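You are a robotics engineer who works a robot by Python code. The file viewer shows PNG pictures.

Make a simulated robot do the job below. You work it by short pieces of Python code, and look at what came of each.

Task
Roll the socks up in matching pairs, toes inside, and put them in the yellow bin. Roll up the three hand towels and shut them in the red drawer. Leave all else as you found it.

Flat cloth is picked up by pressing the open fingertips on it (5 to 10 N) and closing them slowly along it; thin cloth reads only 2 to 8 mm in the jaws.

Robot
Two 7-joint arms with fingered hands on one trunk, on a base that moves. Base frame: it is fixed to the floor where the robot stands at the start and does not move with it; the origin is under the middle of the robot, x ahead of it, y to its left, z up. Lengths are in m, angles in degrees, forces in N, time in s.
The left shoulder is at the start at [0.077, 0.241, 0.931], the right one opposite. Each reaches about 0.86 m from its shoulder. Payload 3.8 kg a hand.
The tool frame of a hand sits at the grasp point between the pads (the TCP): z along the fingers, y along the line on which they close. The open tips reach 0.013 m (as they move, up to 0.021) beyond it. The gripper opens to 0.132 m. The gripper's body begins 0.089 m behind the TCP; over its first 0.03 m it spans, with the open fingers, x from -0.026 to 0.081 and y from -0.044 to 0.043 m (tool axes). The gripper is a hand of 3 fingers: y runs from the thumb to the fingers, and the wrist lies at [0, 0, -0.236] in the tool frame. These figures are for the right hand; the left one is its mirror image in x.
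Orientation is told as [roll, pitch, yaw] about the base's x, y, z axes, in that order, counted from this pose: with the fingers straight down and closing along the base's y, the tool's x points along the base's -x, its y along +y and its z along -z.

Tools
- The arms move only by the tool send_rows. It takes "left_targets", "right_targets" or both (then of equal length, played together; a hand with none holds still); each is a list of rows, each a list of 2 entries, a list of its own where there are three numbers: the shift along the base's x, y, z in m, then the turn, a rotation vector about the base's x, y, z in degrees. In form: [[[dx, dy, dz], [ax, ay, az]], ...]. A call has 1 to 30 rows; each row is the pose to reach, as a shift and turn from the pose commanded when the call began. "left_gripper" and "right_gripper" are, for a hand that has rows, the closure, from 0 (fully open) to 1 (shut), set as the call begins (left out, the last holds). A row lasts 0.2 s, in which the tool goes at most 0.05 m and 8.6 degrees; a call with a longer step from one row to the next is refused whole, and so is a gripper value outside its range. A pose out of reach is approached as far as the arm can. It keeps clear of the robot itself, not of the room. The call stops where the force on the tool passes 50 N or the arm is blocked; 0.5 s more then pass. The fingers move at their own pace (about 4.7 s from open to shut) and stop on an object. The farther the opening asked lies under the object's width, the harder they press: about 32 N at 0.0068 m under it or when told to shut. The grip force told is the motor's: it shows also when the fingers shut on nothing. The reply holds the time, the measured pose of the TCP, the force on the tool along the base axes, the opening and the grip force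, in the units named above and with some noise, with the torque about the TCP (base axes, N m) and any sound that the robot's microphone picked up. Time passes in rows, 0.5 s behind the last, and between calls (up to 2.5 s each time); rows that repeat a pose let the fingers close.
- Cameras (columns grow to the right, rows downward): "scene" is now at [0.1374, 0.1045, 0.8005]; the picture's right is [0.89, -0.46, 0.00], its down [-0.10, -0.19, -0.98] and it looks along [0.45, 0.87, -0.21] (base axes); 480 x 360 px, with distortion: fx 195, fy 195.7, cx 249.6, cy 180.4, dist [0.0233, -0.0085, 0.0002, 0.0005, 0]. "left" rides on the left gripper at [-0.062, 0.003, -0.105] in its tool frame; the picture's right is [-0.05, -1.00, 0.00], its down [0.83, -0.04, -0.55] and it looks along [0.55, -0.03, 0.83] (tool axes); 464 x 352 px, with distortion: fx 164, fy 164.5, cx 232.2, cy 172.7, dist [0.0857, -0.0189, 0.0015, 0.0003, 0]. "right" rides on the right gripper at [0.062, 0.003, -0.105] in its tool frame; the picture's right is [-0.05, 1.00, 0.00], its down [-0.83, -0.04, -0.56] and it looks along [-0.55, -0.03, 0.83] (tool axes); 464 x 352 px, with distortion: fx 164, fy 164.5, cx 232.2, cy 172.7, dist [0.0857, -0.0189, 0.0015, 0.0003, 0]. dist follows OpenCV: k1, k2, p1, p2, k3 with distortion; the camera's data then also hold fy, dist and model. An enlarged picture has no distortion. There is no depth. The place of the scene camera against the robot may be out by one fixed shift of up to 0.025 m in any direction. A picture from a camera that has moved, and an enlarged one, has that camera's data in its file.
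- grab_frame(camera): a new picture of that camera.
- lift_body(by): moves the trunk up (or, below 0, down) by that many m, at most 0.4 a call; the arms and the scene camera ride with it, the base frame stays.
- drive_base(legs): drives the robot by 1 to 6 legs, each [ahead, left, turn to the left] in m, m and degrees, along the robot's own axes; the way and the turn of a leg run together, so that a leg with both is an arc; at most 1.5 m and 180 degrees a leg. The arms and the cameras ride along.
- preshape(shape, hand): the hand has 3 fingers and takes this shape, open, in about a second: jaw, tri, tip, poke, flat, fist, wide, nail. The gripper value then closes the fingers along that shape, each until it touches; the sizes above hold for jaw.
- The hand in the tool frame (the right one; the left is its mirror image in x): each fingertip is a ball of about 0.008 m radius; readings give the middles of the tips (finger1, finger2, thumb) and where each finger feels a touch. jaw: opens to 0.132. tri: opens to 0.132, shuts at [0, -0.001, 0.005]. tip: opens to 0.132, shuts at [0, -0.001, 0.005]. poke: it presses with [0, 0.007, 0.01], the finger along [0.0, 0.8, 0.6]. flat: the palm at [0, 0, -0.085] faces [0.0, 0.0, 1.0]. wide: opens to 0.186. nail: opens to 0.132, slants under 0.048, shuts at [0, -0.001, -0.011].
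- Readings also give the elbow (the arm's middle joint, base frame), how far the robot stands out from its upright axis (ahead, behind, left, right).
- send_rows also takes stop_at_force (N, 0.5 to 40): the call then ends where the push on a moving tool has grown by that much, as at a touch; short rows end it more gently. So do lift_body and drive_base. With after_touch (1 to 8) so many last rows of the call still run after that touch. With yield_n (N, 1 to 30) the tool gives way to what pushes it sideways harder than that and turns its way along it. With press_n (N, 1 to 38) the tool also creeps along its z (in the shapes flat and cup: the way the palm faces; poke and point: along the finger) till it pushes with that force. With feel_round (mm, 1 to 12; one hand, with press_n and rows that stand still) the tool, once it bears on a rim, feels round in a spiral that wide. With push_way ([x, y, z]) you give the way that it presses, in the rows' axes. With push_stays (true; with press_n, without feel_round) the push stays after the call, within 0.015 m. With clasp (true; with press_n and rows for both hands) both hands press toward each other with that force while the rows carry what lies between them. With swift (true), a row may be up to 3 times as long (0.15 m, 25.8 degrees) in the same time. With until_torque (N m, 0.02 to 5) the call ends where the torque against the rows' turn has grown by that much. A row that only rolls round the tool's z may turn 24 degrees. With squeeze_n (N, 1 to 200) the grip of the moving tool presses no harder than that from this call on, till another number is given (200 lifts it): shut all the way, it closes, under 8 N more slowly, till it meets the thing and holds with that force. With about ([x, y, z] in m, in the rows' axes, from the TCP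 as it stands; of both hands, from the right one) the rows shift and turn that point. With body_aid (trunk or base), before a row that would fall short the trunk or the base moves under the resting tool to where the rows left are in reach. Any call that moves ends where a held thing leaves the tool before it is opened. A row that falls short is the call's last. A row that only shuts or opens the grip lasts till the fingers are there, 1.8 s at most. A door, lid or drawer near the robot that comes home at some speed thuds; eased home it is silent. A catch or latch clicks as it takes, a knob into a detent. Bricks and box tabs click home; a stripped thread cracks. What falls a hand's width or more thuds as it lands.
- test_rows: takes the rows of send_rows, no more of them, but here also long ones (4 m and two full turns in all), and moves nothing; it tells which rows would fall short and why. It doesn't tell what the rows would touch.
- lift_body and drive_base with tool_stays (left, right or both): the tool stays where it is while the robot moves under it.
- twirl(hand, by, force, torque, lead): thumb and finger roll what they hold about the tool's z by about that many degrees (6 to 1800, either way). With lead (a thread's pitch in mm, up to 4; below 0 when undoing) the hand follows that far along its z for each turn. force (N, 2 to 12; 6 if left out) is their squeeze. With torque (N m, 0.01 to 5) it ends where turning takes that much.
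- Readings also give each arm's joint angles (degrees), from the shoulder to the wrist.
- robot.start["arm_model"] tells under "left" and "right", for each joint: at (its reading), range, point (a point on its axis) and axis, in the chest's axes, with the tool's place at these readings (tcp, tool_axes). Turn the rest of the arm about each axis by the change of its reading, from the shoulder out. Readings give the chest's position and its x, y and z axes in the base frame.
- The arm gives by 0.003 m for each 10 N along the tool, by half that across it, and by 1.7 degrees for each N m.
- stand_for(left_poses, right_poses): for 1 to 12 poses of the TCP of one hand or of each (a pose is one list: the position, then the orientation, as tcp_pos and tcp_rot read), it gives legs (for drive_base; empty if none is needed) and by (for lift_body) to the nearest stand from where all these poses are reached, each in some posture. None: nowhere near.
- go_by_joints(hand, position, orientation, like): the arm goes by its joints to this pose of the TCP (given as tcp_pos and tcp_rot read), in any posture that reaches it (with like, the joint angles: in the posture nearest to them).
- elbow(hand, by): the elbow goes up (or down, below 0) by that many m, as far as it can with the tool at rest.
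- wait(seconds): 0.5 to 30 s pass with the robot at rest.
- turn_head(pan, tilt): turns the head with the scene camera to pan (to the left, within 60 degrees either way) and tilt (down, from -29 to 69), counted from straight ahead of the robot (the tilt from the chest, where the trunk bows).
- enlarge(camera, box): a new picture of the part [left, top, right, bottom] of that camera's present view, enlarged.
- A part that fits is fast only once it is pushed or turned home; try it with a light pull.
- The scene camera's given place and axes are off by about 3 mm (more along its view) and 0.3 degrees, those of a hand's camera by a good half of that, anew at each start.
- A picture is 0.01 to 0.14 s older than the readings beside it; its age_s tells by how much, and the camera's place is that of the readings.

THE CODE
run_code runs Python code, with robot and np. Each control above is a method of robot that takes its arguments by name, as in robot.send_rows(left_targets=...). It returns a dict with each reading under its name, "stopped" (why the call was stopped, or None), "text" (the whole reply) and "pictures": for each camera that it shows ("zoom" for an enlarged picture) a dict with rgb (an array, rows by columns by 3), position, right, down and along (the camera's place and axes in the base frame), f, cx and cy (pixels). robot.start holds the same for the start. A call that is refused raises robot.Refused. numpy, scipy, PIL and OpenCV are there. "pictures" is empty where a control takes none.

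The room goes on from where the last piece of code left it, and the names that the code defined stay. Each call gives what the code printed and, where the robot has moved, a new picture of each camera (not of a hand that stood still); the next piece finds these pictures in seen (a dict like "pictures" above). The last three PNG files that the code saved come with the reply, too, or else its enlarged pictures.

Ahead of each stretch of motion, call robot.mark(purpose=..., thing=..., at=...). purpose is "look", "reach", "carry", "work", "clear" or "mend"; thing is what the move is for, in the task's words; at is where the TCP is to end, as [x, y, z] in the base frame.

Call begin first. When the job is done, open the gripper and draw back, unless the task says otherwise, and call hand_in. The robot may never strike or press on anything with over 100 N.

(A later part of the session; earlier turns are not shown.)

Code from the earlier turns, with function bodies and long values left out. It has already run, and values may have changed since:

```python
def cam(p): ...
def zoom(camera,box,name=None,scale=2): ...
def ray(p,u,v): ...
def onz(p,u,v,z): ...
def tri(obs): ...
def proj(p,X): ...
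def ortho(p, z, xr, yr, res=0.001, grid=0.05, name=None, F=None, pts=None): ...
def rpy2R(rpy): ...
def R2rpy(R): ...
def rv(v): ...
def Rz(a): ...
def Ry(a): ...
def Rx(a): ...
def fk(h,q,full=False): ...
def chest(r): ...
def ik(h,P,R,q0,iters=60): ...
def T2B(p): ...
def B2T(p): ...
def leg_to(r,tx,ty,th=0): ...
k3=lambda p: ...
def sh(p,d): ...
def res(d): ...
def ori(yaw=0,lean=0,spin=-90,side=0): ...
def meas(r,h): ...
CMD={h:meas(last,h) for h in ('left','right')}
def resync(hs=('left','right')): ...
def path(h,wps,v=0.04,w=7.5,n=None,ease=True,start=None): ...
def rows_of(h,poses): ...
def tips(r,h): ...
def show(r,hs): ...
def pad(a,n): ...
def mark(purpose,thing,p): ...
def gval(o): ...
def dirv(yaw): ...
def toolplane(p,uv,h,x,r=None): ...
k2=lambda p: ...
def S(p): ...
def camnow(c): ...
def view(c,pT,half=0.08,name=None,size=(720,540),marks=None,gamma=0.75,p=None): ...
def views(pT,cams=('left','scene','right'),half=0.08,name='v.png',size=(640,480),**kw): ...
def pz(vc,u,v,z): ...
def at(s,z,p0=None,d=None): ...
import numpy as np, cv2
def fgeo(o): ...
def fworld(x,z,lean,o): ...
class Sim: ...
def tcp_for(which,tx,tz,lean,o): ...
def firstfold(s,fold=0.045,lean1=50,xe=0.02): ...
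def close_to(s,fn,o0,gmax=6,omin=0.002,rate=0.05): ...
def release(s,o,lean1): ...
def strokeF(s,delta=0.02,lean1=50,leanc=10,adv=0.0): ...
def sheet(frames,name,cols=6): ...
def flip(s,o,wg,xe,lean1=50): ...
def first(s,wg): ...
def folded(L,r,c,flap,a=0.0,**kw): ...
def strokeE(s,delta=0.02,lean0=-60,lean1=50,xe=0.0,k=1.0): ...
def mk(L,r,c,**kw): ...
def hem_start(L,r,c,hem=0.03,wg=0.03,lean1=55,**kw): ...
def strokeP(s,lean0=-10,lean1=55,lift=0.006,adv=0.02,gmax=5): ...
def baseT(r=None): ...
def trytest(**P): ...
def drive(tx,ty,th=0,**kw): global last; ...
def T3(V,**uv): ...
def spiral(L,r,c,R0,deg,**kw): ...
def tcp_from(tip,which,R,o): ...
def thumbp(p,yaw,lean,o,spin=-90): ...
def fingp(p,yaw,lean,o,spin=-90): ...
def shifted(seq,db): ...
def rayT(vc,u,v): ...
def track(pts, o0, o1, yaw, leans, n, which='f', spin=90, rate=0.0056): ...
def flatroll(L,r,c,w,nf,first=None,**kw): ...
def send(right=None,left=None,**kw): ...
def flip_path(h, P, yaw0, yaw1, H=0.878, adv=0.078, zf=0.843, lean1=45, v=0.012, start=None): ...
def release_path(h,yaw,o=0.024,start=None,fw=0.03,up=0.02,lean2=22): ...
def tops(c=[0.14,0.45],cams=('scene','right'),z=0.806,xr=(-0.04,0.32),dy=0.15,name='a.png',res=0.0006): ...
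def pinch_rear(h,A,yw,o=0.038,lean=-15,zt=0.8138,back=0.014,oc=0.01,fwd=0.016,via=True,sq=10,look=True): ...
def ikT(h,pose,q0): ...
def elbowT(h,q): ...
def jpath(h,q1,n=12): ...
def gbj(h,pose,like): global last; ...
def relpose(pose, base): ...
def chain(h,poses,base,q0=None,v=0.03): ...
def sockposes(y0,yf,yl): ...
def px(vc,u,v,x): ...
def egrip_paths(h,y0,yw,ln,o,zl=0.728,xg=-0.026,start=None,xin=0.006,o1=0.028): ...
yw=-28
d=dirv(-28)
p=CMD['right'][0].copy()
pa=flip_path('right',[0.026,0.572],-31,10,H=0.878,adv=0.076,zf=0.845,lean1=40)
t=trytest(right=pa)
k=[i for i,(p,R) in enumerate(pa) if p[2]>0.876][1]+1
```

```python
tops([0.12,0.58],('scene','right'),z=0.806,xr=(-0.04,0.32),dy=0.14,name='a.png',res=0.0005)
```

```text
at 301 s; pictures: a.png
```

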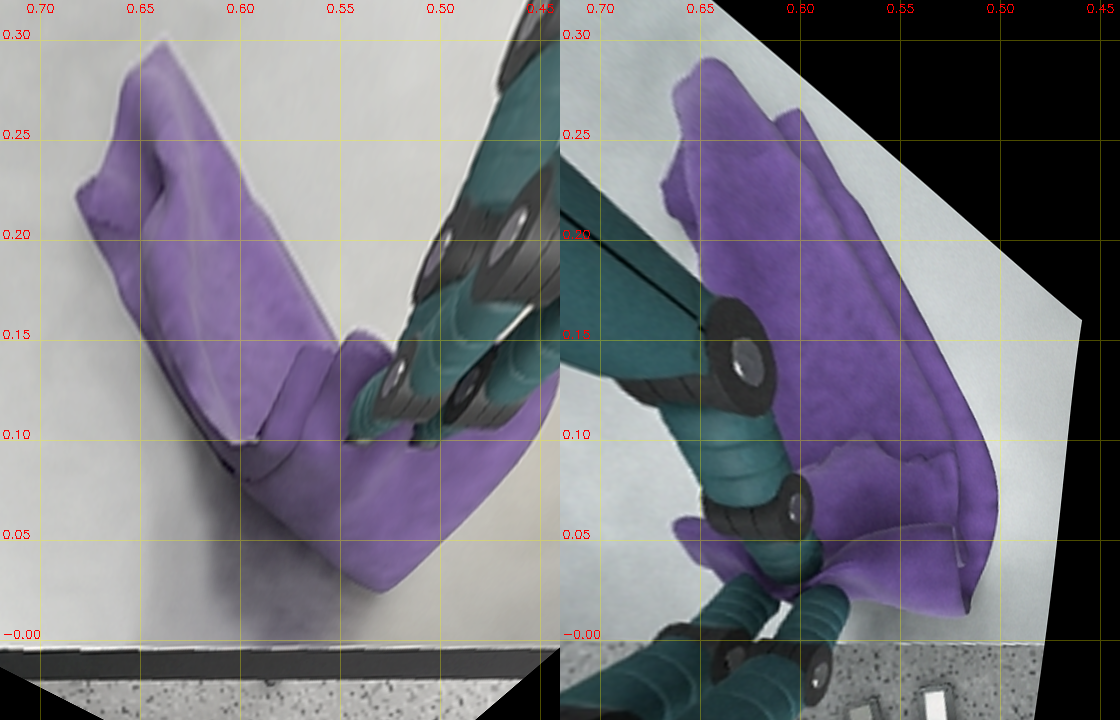

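```python
for y1,l1 in ((18,38),(15,36),(12,34),(10,32)):
    pa=path('right',[(np.array([0.046,0.565,0.889]),ori(y1*0.45,16,90)),(np.array([0.076,0.559,0.877]),ori(y1*0.85,l1-9,90)),(np.array([0.096,0.560,0.856]),ori(y1,l1-2,90)),(np.array([0.103,0.562,0.846]),ori(y1,l1,90))],v=0.012)
    t=trytest(right=pa);print(y1,l1,t)
    if t=='OK':break
if t=='OK':
    mark('work','purple socks',pa[-1][0])
    r=send(right=pa)
    V=views([0.075,0.565,0.825],half=0.08,name='b.png')
```

```text
18 38 OK
right T [0.1043 0.5612 0.8466] z-axis [-0.59 -0.19 -0.79] F [-0.5  0.6  0.7] open 0.0 grip 10.3 q [89.5, 36.6, -107.6, 48.3, 125.8, -98.1, -163.7] tipz [0.8456 0.8442 0.8377]
    time: 303.9 | right joints allow a turn about the tool's z of: [350.0, -10.0]
at 304 s; pictures: scene, right, b.png
```

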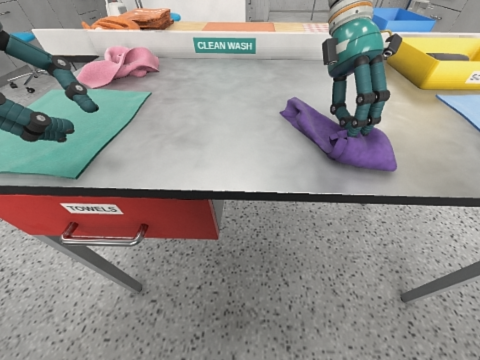

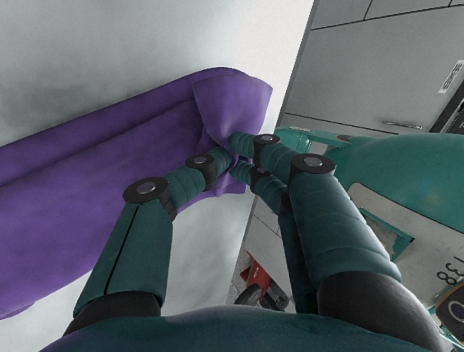

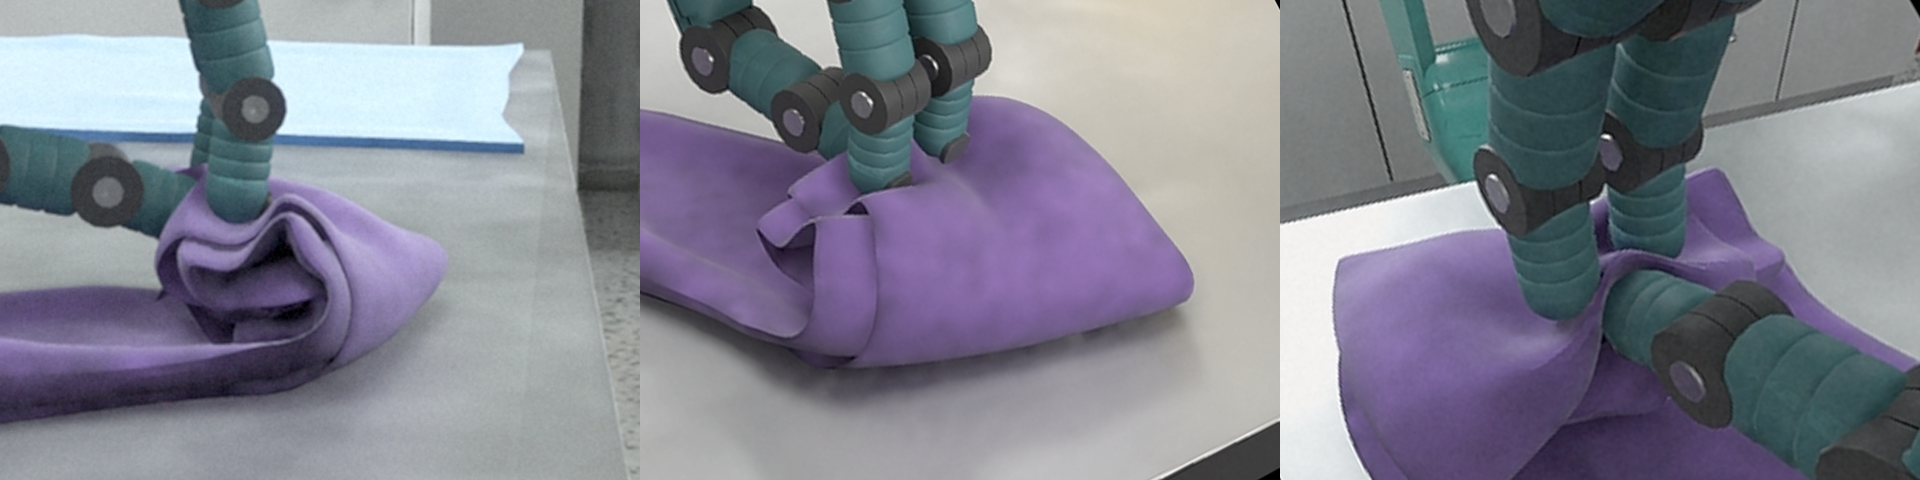

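```python
p=CMD['right'][0].copy()
for y1,l1 in ((18,35),(16,33),(15,30),(12,28)):
    pa=path('right',[(np.array(at(0.019,0.843,p,dirv(27))),ori(y1,l1,90))],v=0.008)
    rp=release_path('right',y1,start=pa[-1],fw=0.028,up=0.026,lean2=8)
    t=trytest(right=pa+rp);print(y1,l1,t)
    if t=='OK':break
if t=='OK':
    r=send(right=pa)
    V=views([0.085,0.565,0.825],half=0.08,name='a.png')
```

```text
18 35 OK
right T [0.1209 0.5706 0.843 ] z-axis [-0.55 -0.18 -0.82] F [-1.   0.6  0.6] open 0.0 grip 9.8 q [89.3, 34.0, -106.8, 43.4, 124.3, -97.6, -165.5] tipz [0.8418 0.8401 0.8343]
    time: 305.2 | right joints allow a turn about the tool's z of: [350.0, -10.0]
at 305 s; pictures: scene, right, a.png
```

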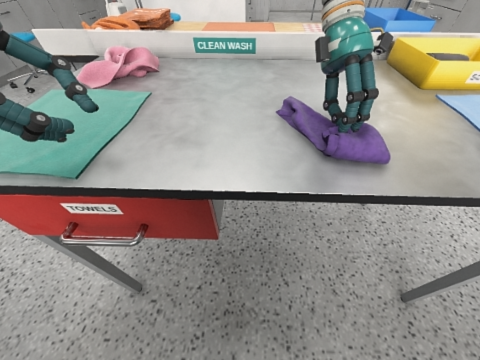

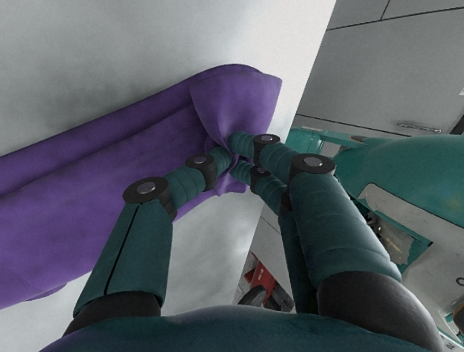

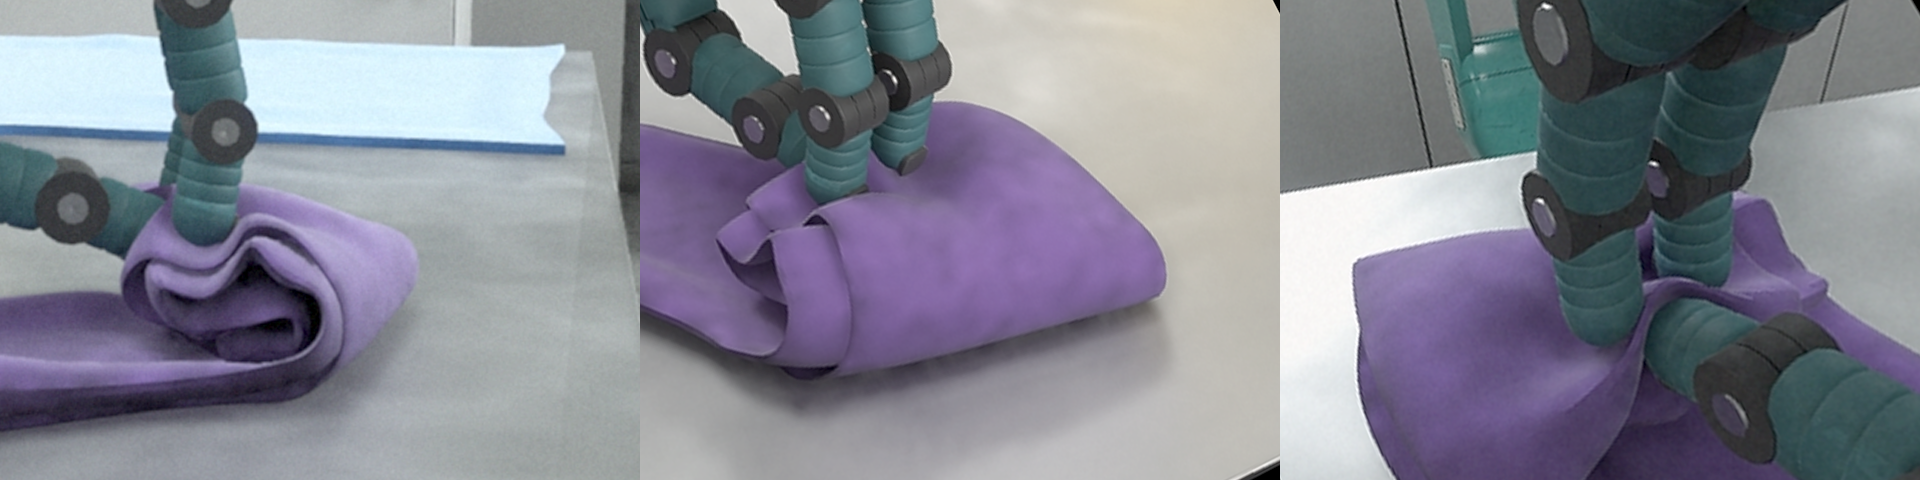

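```python
r=send(right=release_path('right',18,fw=0.028,up=0.026,lean2=8),rg=gval(0.026))
V=views([0.095,0.57,0.825],half=0.08,name='b.png')
tops([0.12,0.58],('scene','right'),z=0.815,xr=(-0.02,0.32),dy=0.14,name='a.png',res=0.0005)
```

```text
right T [0.1476 0.5796 0.8685] z-axis [-0.13 -0.04 -0.99] F [-0.4  0.5  0.1] open 0.0278 grip 0.1 q [100.0, 53.2, -110.2, 81.0, 113.4, -66.4, -147.5] tipz [0.867  0.8669 0.8614]
    time: 307.2 | right joints allow a turn about the tool's z of: [330.0, -20.0]
at 307 s; pictures: scene, right, b.png, a.png
```

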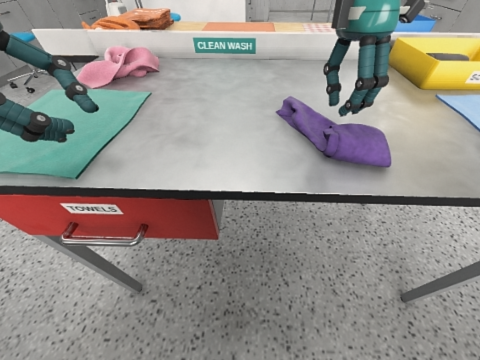

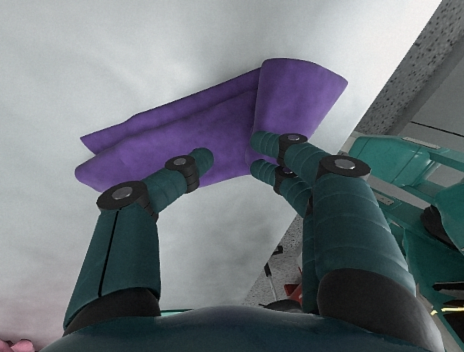

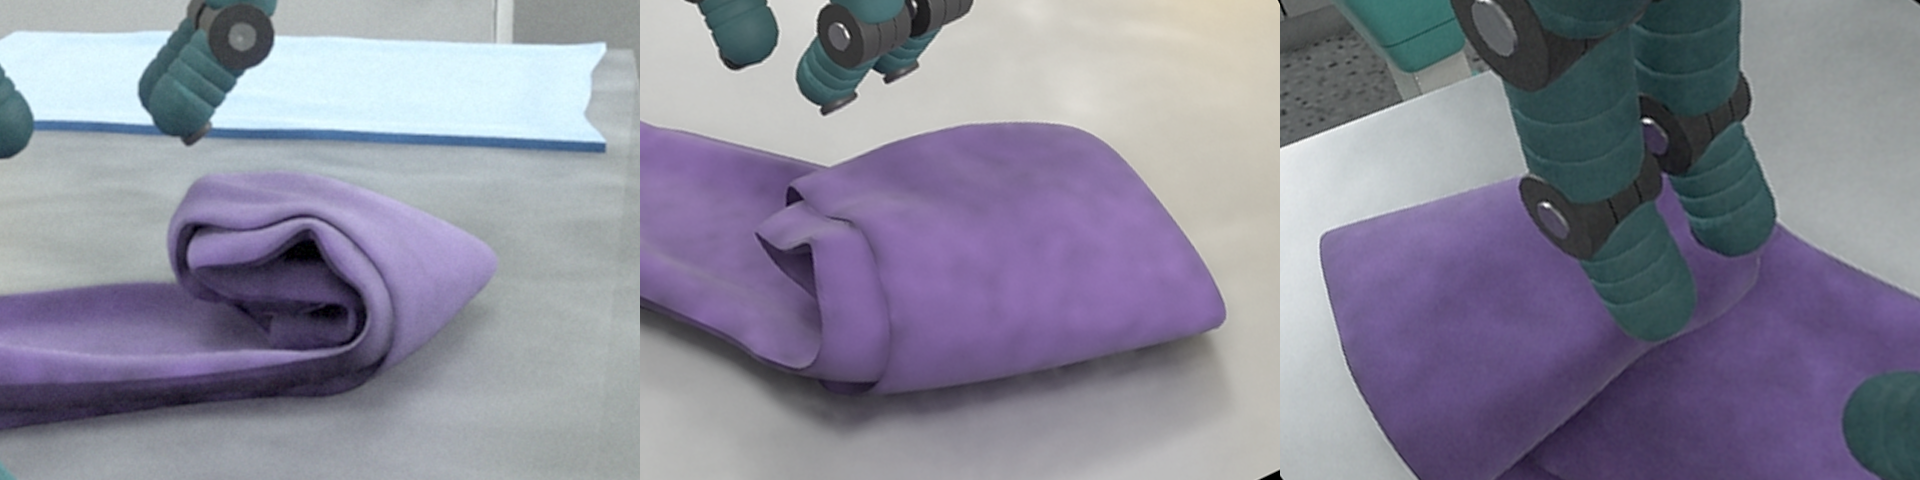

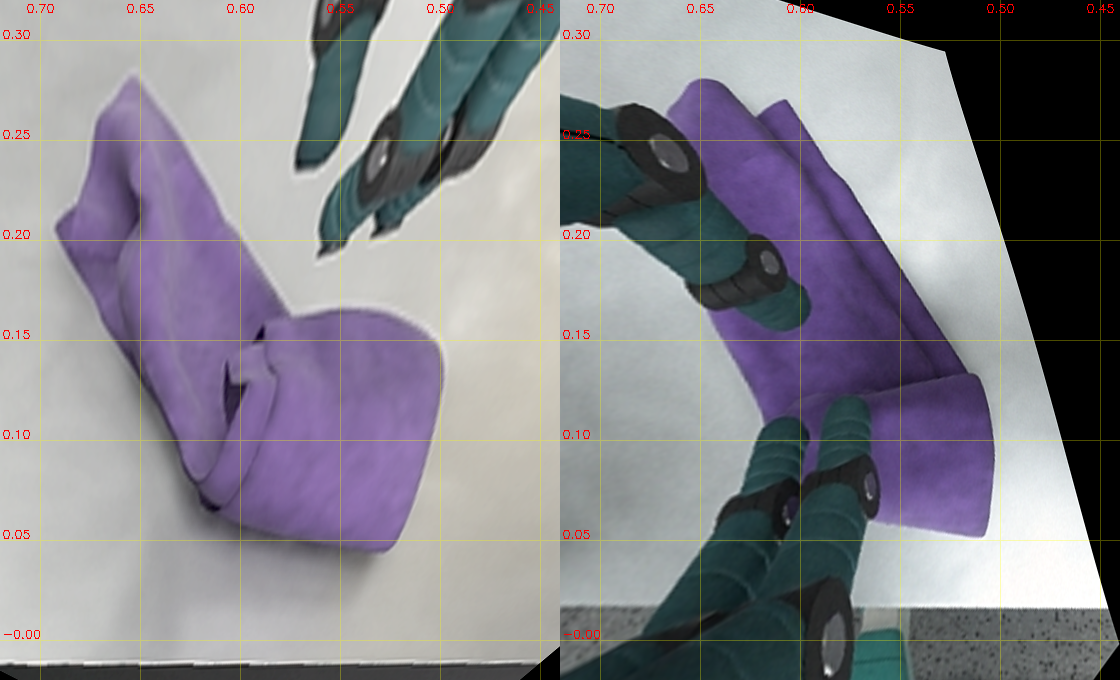

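```python
mark('work','purple socks',[0.075,0.56,0.825])
r=pinch_rear('right',[0.061,0.561],-8,o=0.042,lean=-22,oc=0.008,fwd=0.02)
V=views([0.085,0.565,0.825],half=0.075,name='a.png')
pa=flip_path('right',[0.022,0.535],-8,22,H=0.872,adv=0.082,zf=0.845,lean1=34)
t=trytest(right=pa);print(t,pa[-1][0])
```

```text
right T [0.0761 0.5584 0.823 ] z-axis [ 0.37 -0.05 -0.93] F [-1.5  0.6  2.8] open 0.0037 grip 0.0 q [102.6, 59.6, -125.0, 122.8, 49.7, -53.6, -57.8] tipz [0.8152 0.815  0.8264]
    time: 311.8 | right joints allow a turn about the tool's z of: [340.0, -130.0]
OK [0.09802908 0.56571774 0.845     ]
at 313 s; pictures: scene, right, a.png
```

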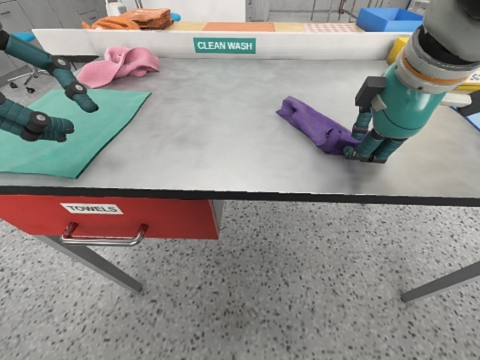

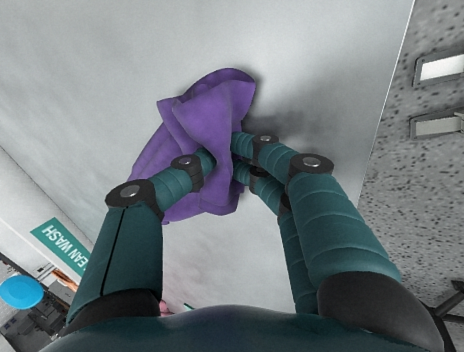

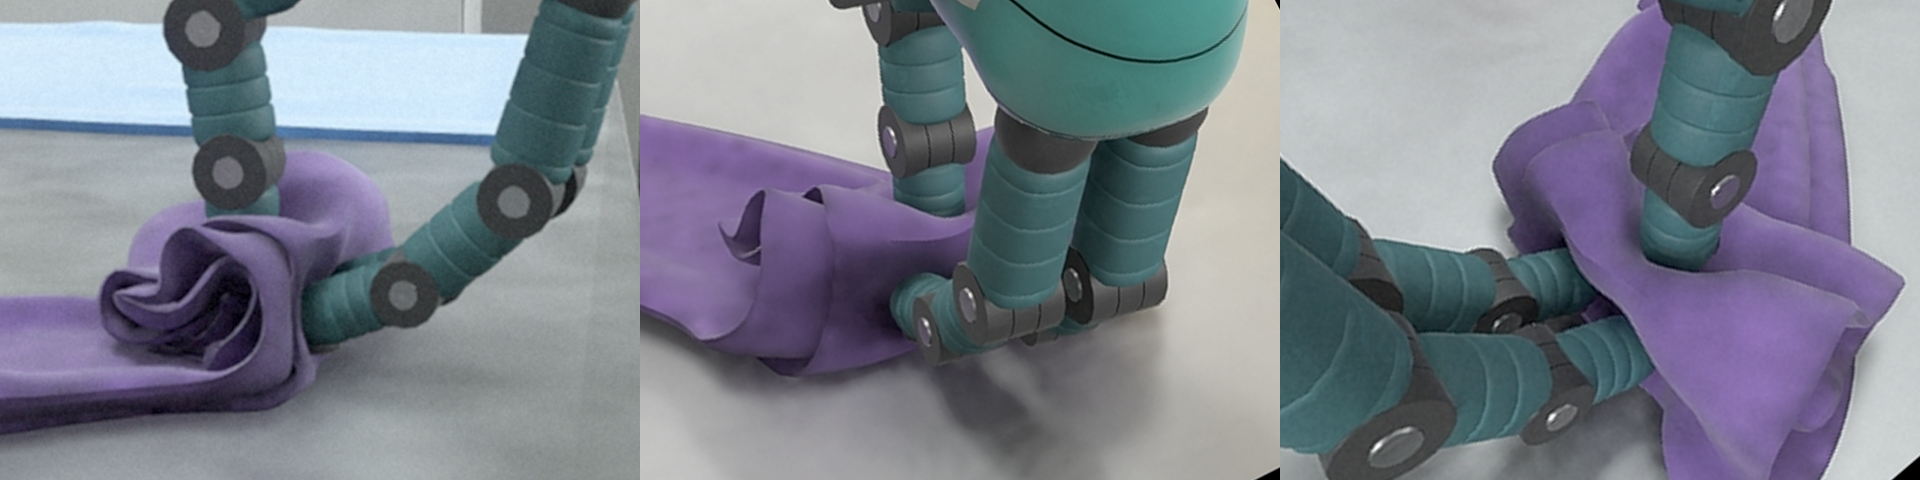

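```python
mark('work','purple socks',pa[-1][0])
r=send(right=pa)
V=views([0.07,0.555,0.825],half=0.08,name='b.png')
tops([0.12,0.57],('scene','right'),z=0.808,xr=(-0.02,0.30),dy=0.14,name='a.png',res=0.0005)
```

```text
right T [0.0989 0.5653 0.8444] z-axis [-0.52 -0.2  -0.83] F [-1.2  0.8  1. ] open 0.0035 grip 9.8 q [93.8, 39.3, -113.1, 58.4, 127.4, -89.9, -163.3] tipz [0.8431 0.8415 0.8312]
    time: 316.6 | right joints allow a turn about the tool's z of: [350.0, -10.0]
at 318 s; pictures: scene, right, b.png, a.png
```

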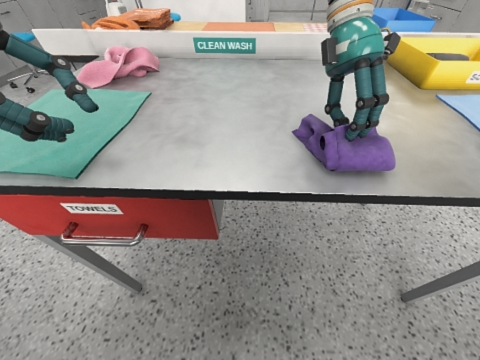

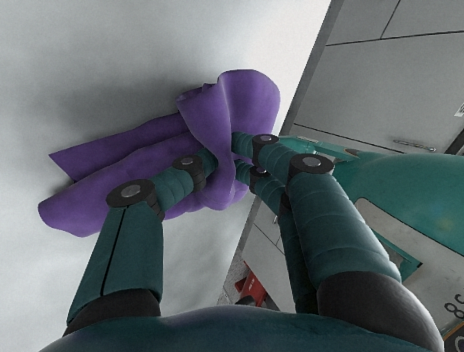

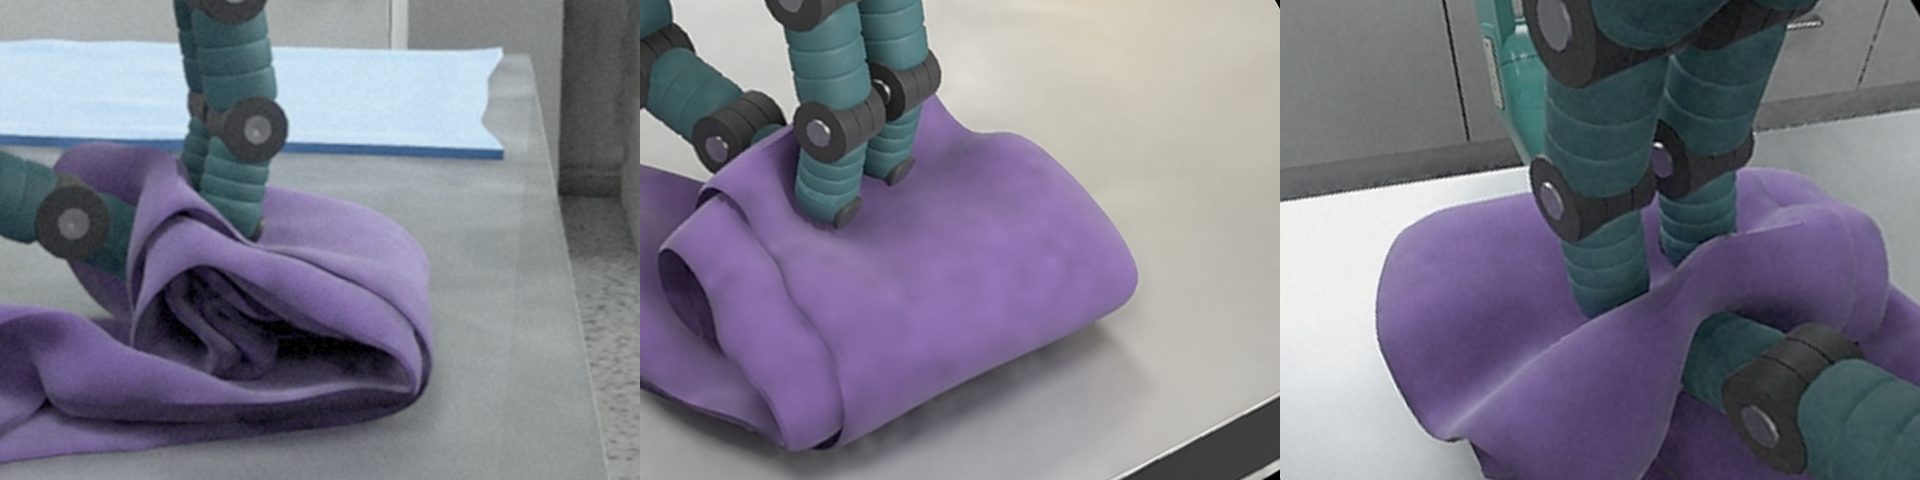

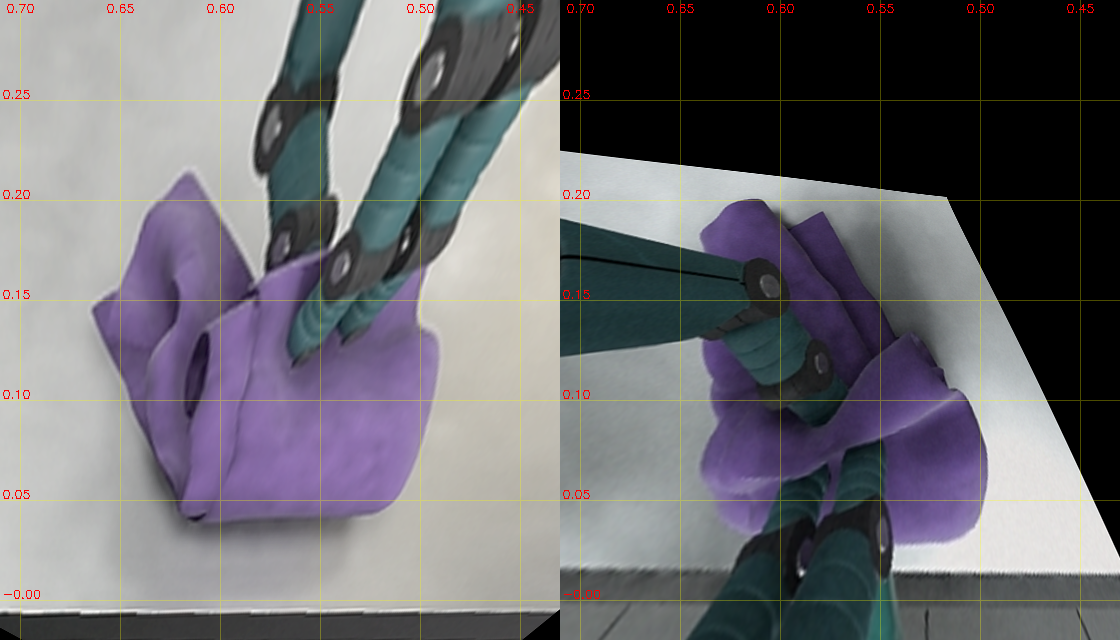

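```python
p=CMD['right'][0].copy()
pa=path('right',[(np.array(at(-0.024,0.844,p,dirv(20))),ori(22,38,90))],v=0.008)
rp=release_path('right',22,start=pa[-1],fw=0.028,up=0.026,lean2=8)
t=trytest(right=pa+rp);print(t)
if t=='OK':
    r=send(right=pa,quiet=True)
    V=views([0.06,0.555,0.825],half=0.08,name='a.png')
```

```text
OK
at 320 s; pictures: scene, right, a.png
```

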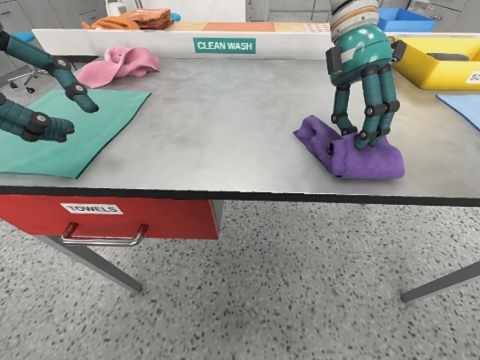

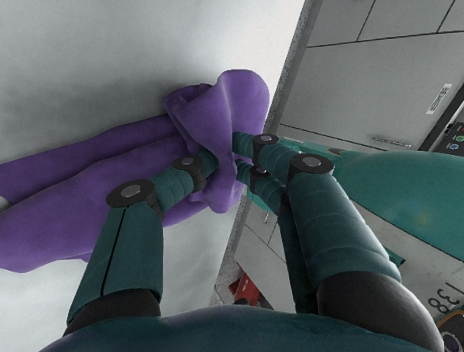

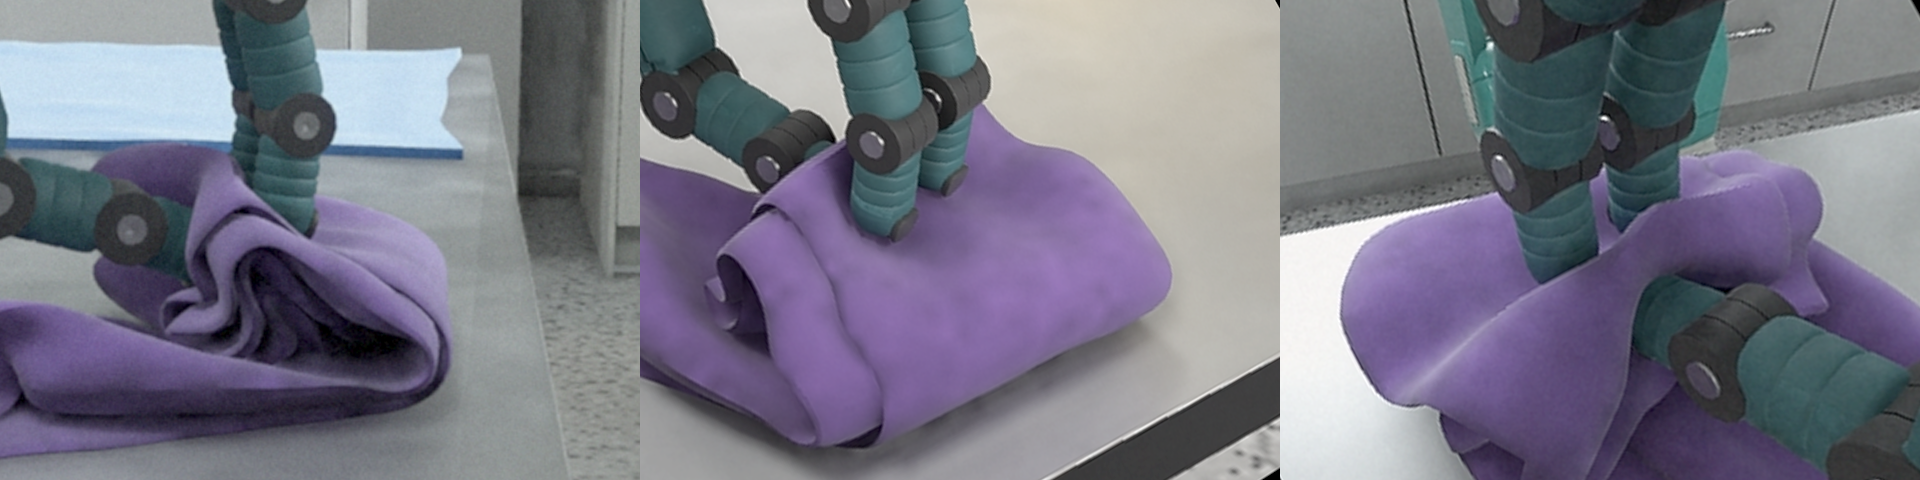

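```python
p=CMD['right'][0].copy();d=dirv(22)
pa=path('right',[(np.array(at(-0.004,0.866,p,d)),ori(22,28,90)),(np.array(at(-0.016,0.860,p,d)),ori(22,24,90)),(np.array(at(-0.014,0.849,p,d)),ori(22,28,90)),(np.array(at(0.006,0.846,p,d)),ori(22,34,90)),(np.array(at(0.024,0.844,p,d)),ori(22,37,90))],v=0.01)
t=trytest(right=pa);print(t)
if t=='OK':
    mark('mend','purple socks',pa[-1][0])
    r=send(right=pa)
    V=views([0.07,0.56,0.825],half=0.08,name='a.png')
```

```text
OK
right T [0.0988 0.5667 0.844 ] z-axis [-0.56 -0.22 -0.8 ] F [-1.1  1.1  0.8] open 0.0035 grip 10.2 q [92.6, 36.5, -113.1, 53.0, 128.3, -94.0, -165.0] tipz [0.8419 0.8414 0.8302]
    time: 322.7 | right joints allow a turn about the tool's z of: [350.0, -10.0]
at 323 s; pictures: scene, right, a.png
```

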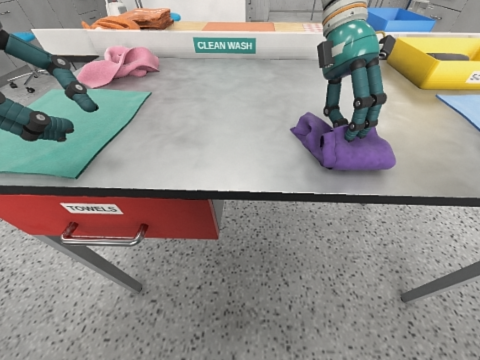

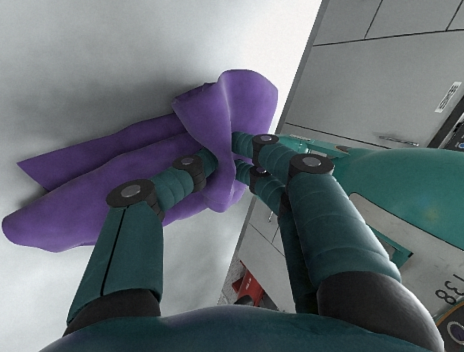

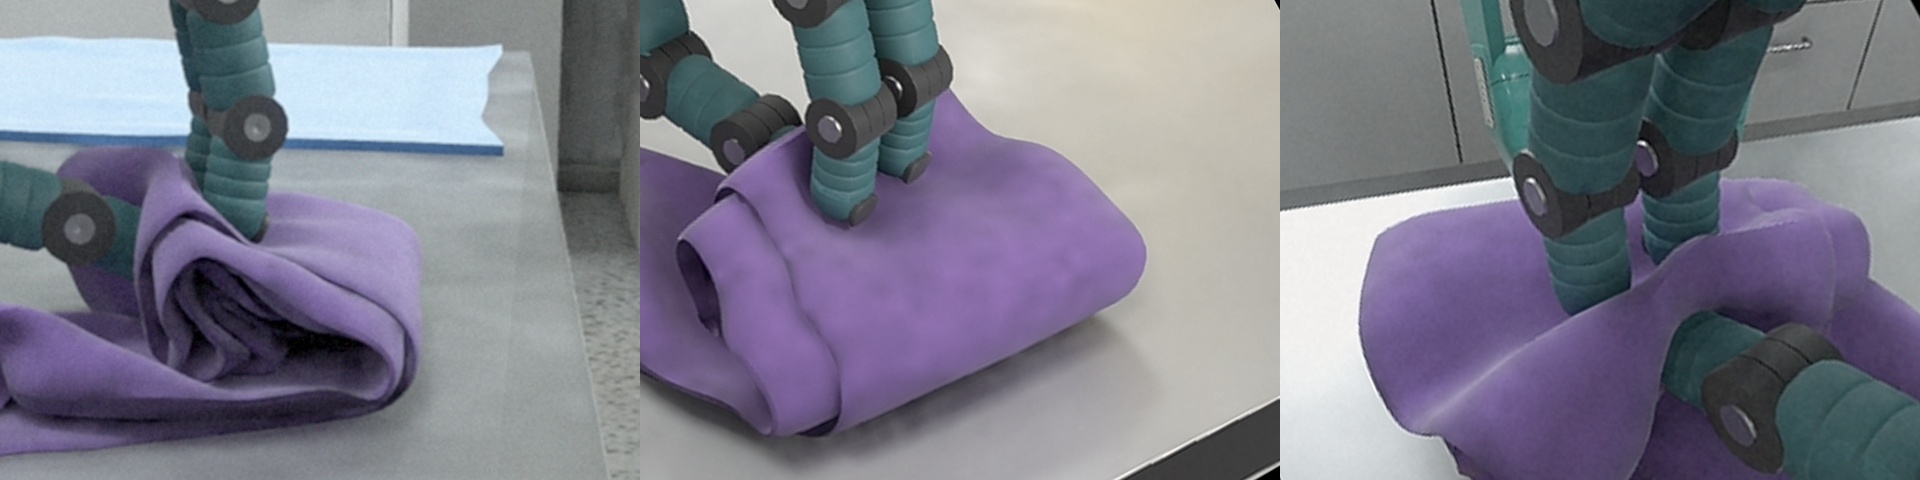

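```python
mark('work','purple socks',[0.12,0.575,0.875])
r=send(right=release_path('right',22,fw=0.024,up=0.032,lean2=8),rg=gval(0.028))
V=views([0.085,0.565,0.825],half=0.08,name='b.png')
tops([0.12,0.57],('scene','right'),z=0.815,xr=(-0.02,0.26),dy=0.14,name='a.png',res=0.0005)
```

```text
right T [0.1206 0.5756 0.8754] z-axis [-0.13 -0.05 -0.99] F [-0.7  1.   0.2] open 0.0292 grip 0.1 q [104.7, 55.5, -115.9, 89.4, 114.2, -62.4, -147.8] tipz [0.8736 0.8736 0.8686]
    time: 325.1 | right joints allow a turn about the tool's z of: [330.0, -20.0]
at 325 s; pictures: scene, right, b.png, a.png
```

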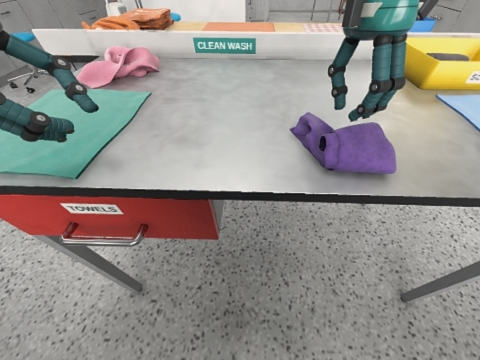

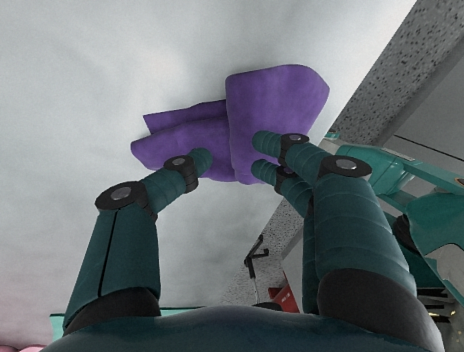

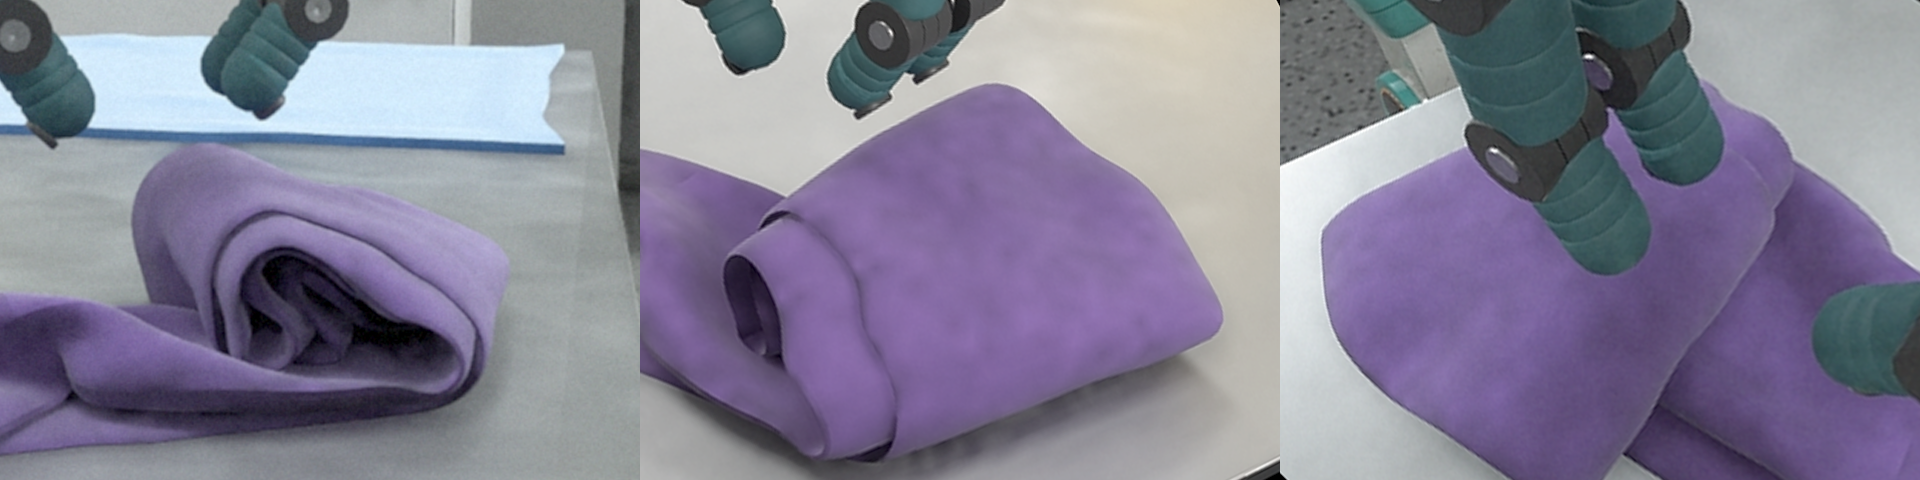

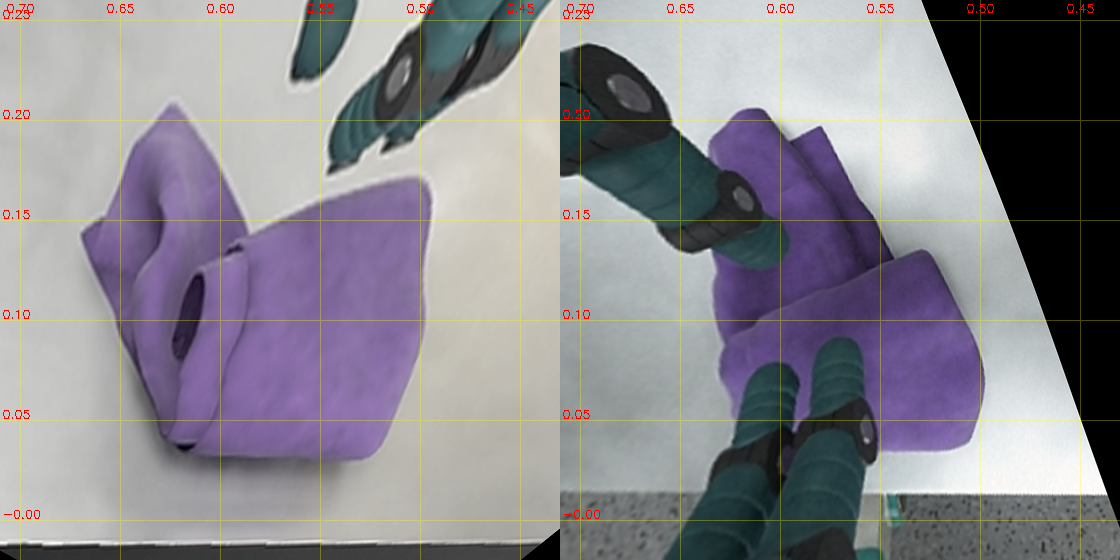

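```python
mark('work','purple socks',[0.055,0.567,0.825])
r=pinch_rear('right',[0.035,0.565],5,o=0.046,lean=-24,oc=0.006,fwd=0.024)
V=views([0.07,0.565,0.825],half=0.075,name='a.png')
pa=flip_path('right',[0.014,0.552],5,22,H=0.874,adv=0.094,zf=0.845,lean1=33)
t=trytest(right=pa);print(t,pa[-1][0])
```

```text
right T [0.0529 0.5665 0.8225] z-axis [ 0.4   0.04 -0.91] F [-0.8  0.5  3. ] open 0.0 grip 9.6 q [99.1, 62.6, -123.8, 128.9, 39.1, -54.5, -63.6] tipz [0.8139 0.8136 0.8238]
    time: 330.0 | right joints allow a turn about the tool's z of: [350.0, -130.0]
OK [0.10115528 0.58721302 0.845     ]
at 330 s; pictures: scene, right, a.png
```

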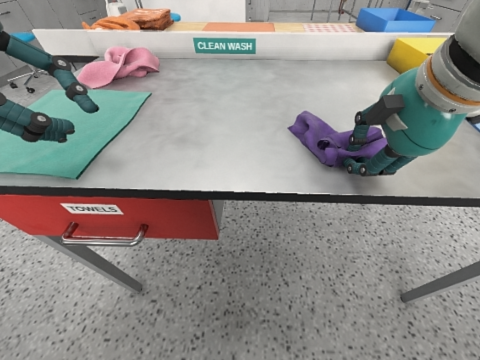

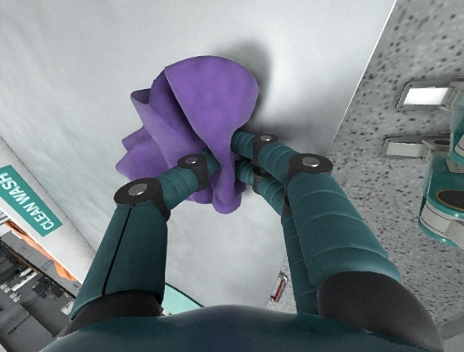

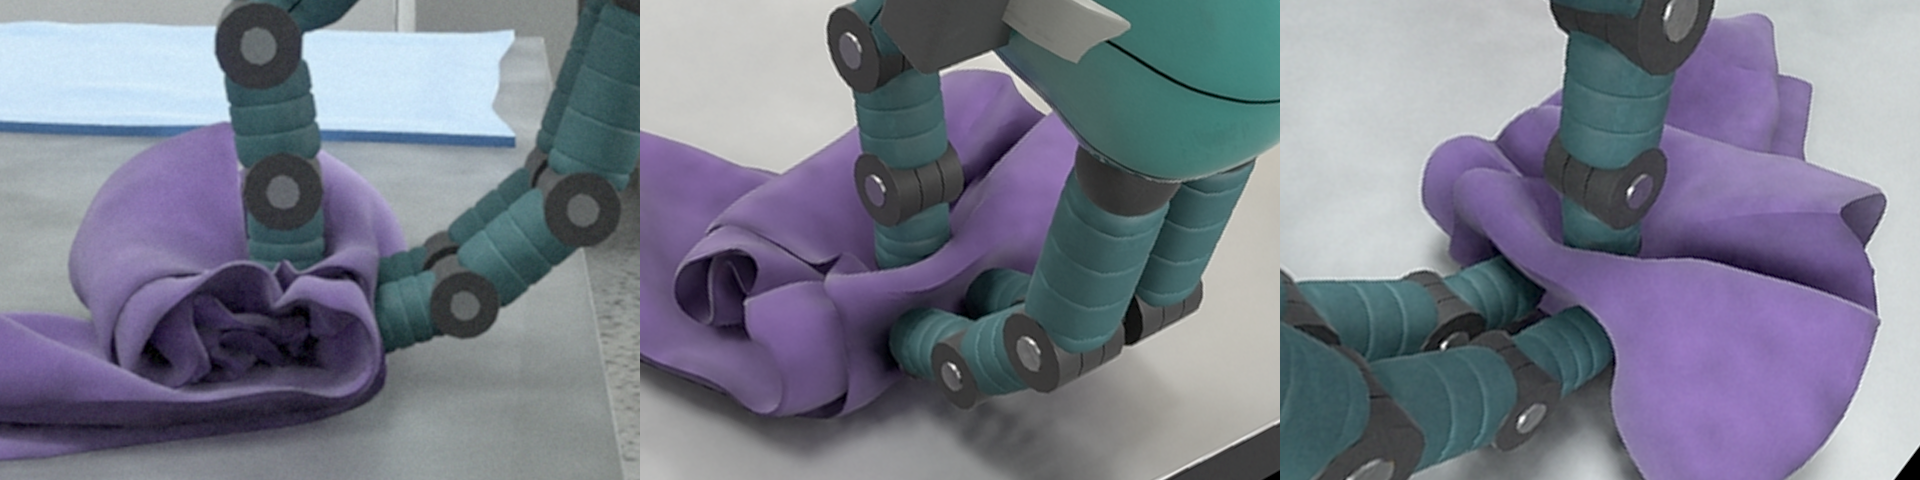

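```python
pa=flip_path('right',[0.02,0.555],5,22,H=0.868,adv=0.092,zf=0.845,lean1=33)
t=trytest(right=pa);print(t,pa[-1][0])
if t=='OK':
    mark('work','purple socks',pa[-1][0])
    r=send(right=pa)
    V=views([0.08,0.575,0.825],half=0.08,name='b.png')
    tops([0.10,0.58],('scene','right'),z=0.808,xr=(-0.02,0.24),dy=0.14,name='a.png',res=0.0005)
```

```text
OK [0.10530091 0.58946381 0.845     ]
right T [0.1051 0.5895 0.8441] z-axis [-0.5  -0.2  -0.84] F [-0.7  0.8  1.1] open 0.0 grip 10.3 q [93.6, 35.1, -112.8, 53.8, 128.1, -90.6, -163.2] tipz [0.842  0.8417 0.8331]
    time: 333.8 | right joints allow a turn about the tool's z of: [340.0, -10.0]
at 334 s; pictures: scene, right, b.png, a.png
```

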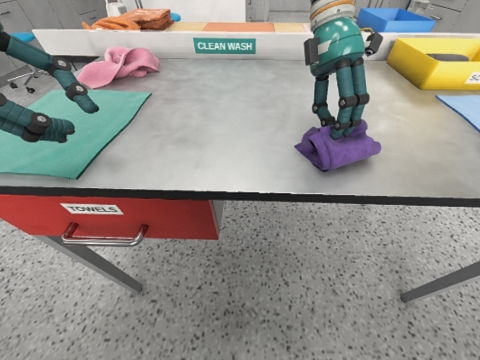

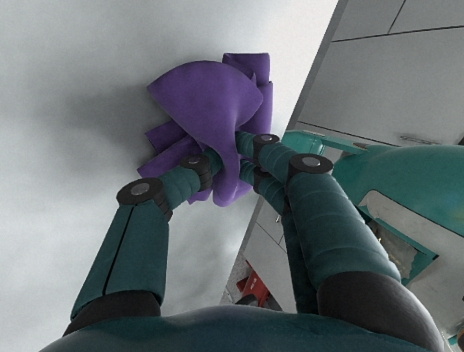

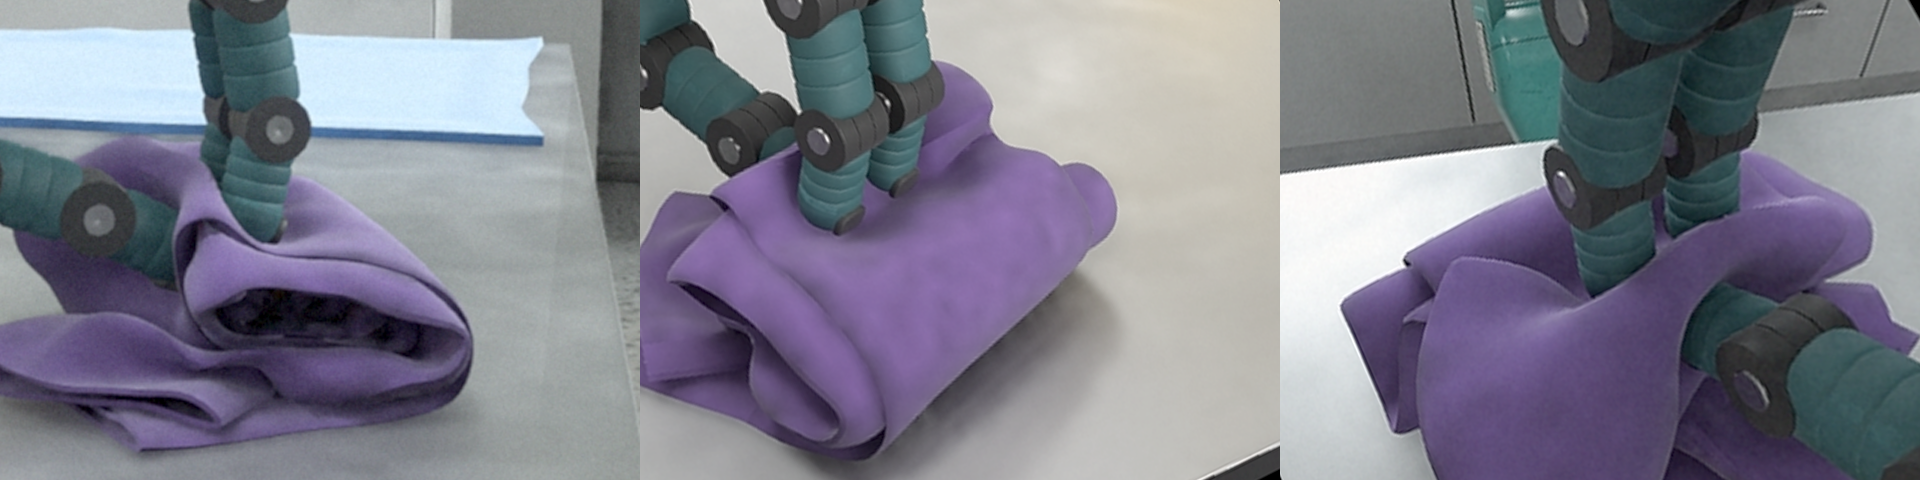

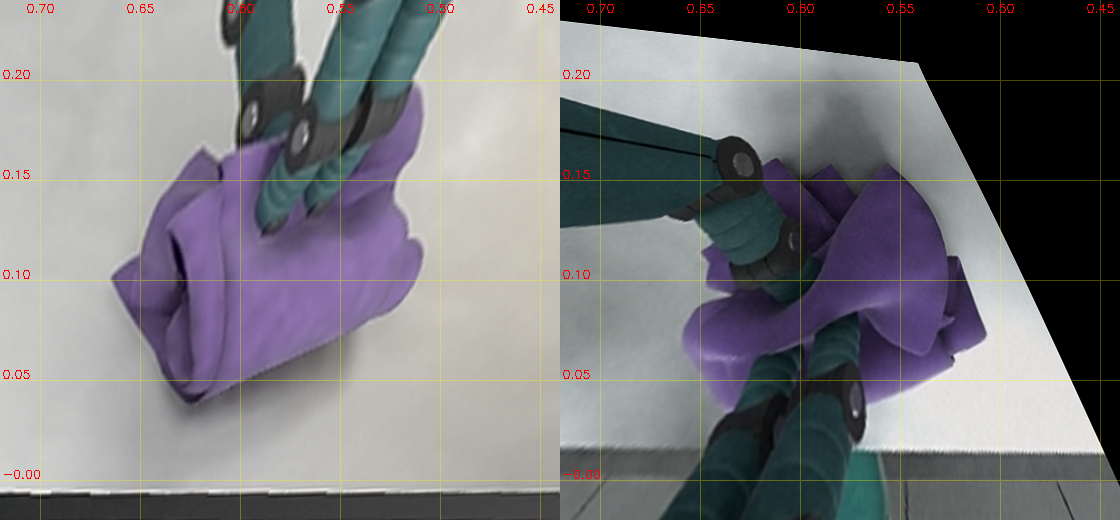

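```python
r=send(right=release_path('right',22,fw=0.022,up=0.04,lean2=4),rg=gval(0.036))
V=views([0.09,0.58,0.825],half=0.08,name='b.png')
tops([0.10,0.58],('scene','right'),z=0.815,xr=(-0.02,0.24),dy=0.14,name='a.png',res=0.0005)
```

```text
right T [0.1261 0.5983 0.8847] z-axis [-0.07 -0.02 -1.  ] F [-0.8  0.7  0.2] open 0.0363 grip 0.0 q [106.9, 54.3, -116.2, 91.2, 112.6, -59.3, -143.9] tipz [0.8811 0.881  0.8791]
    time: 336.2 | right joints allow a turn about the tool's z of: [330.0, -30.0]
at 336 s; pictures: scene, right, b.png, a.png
```

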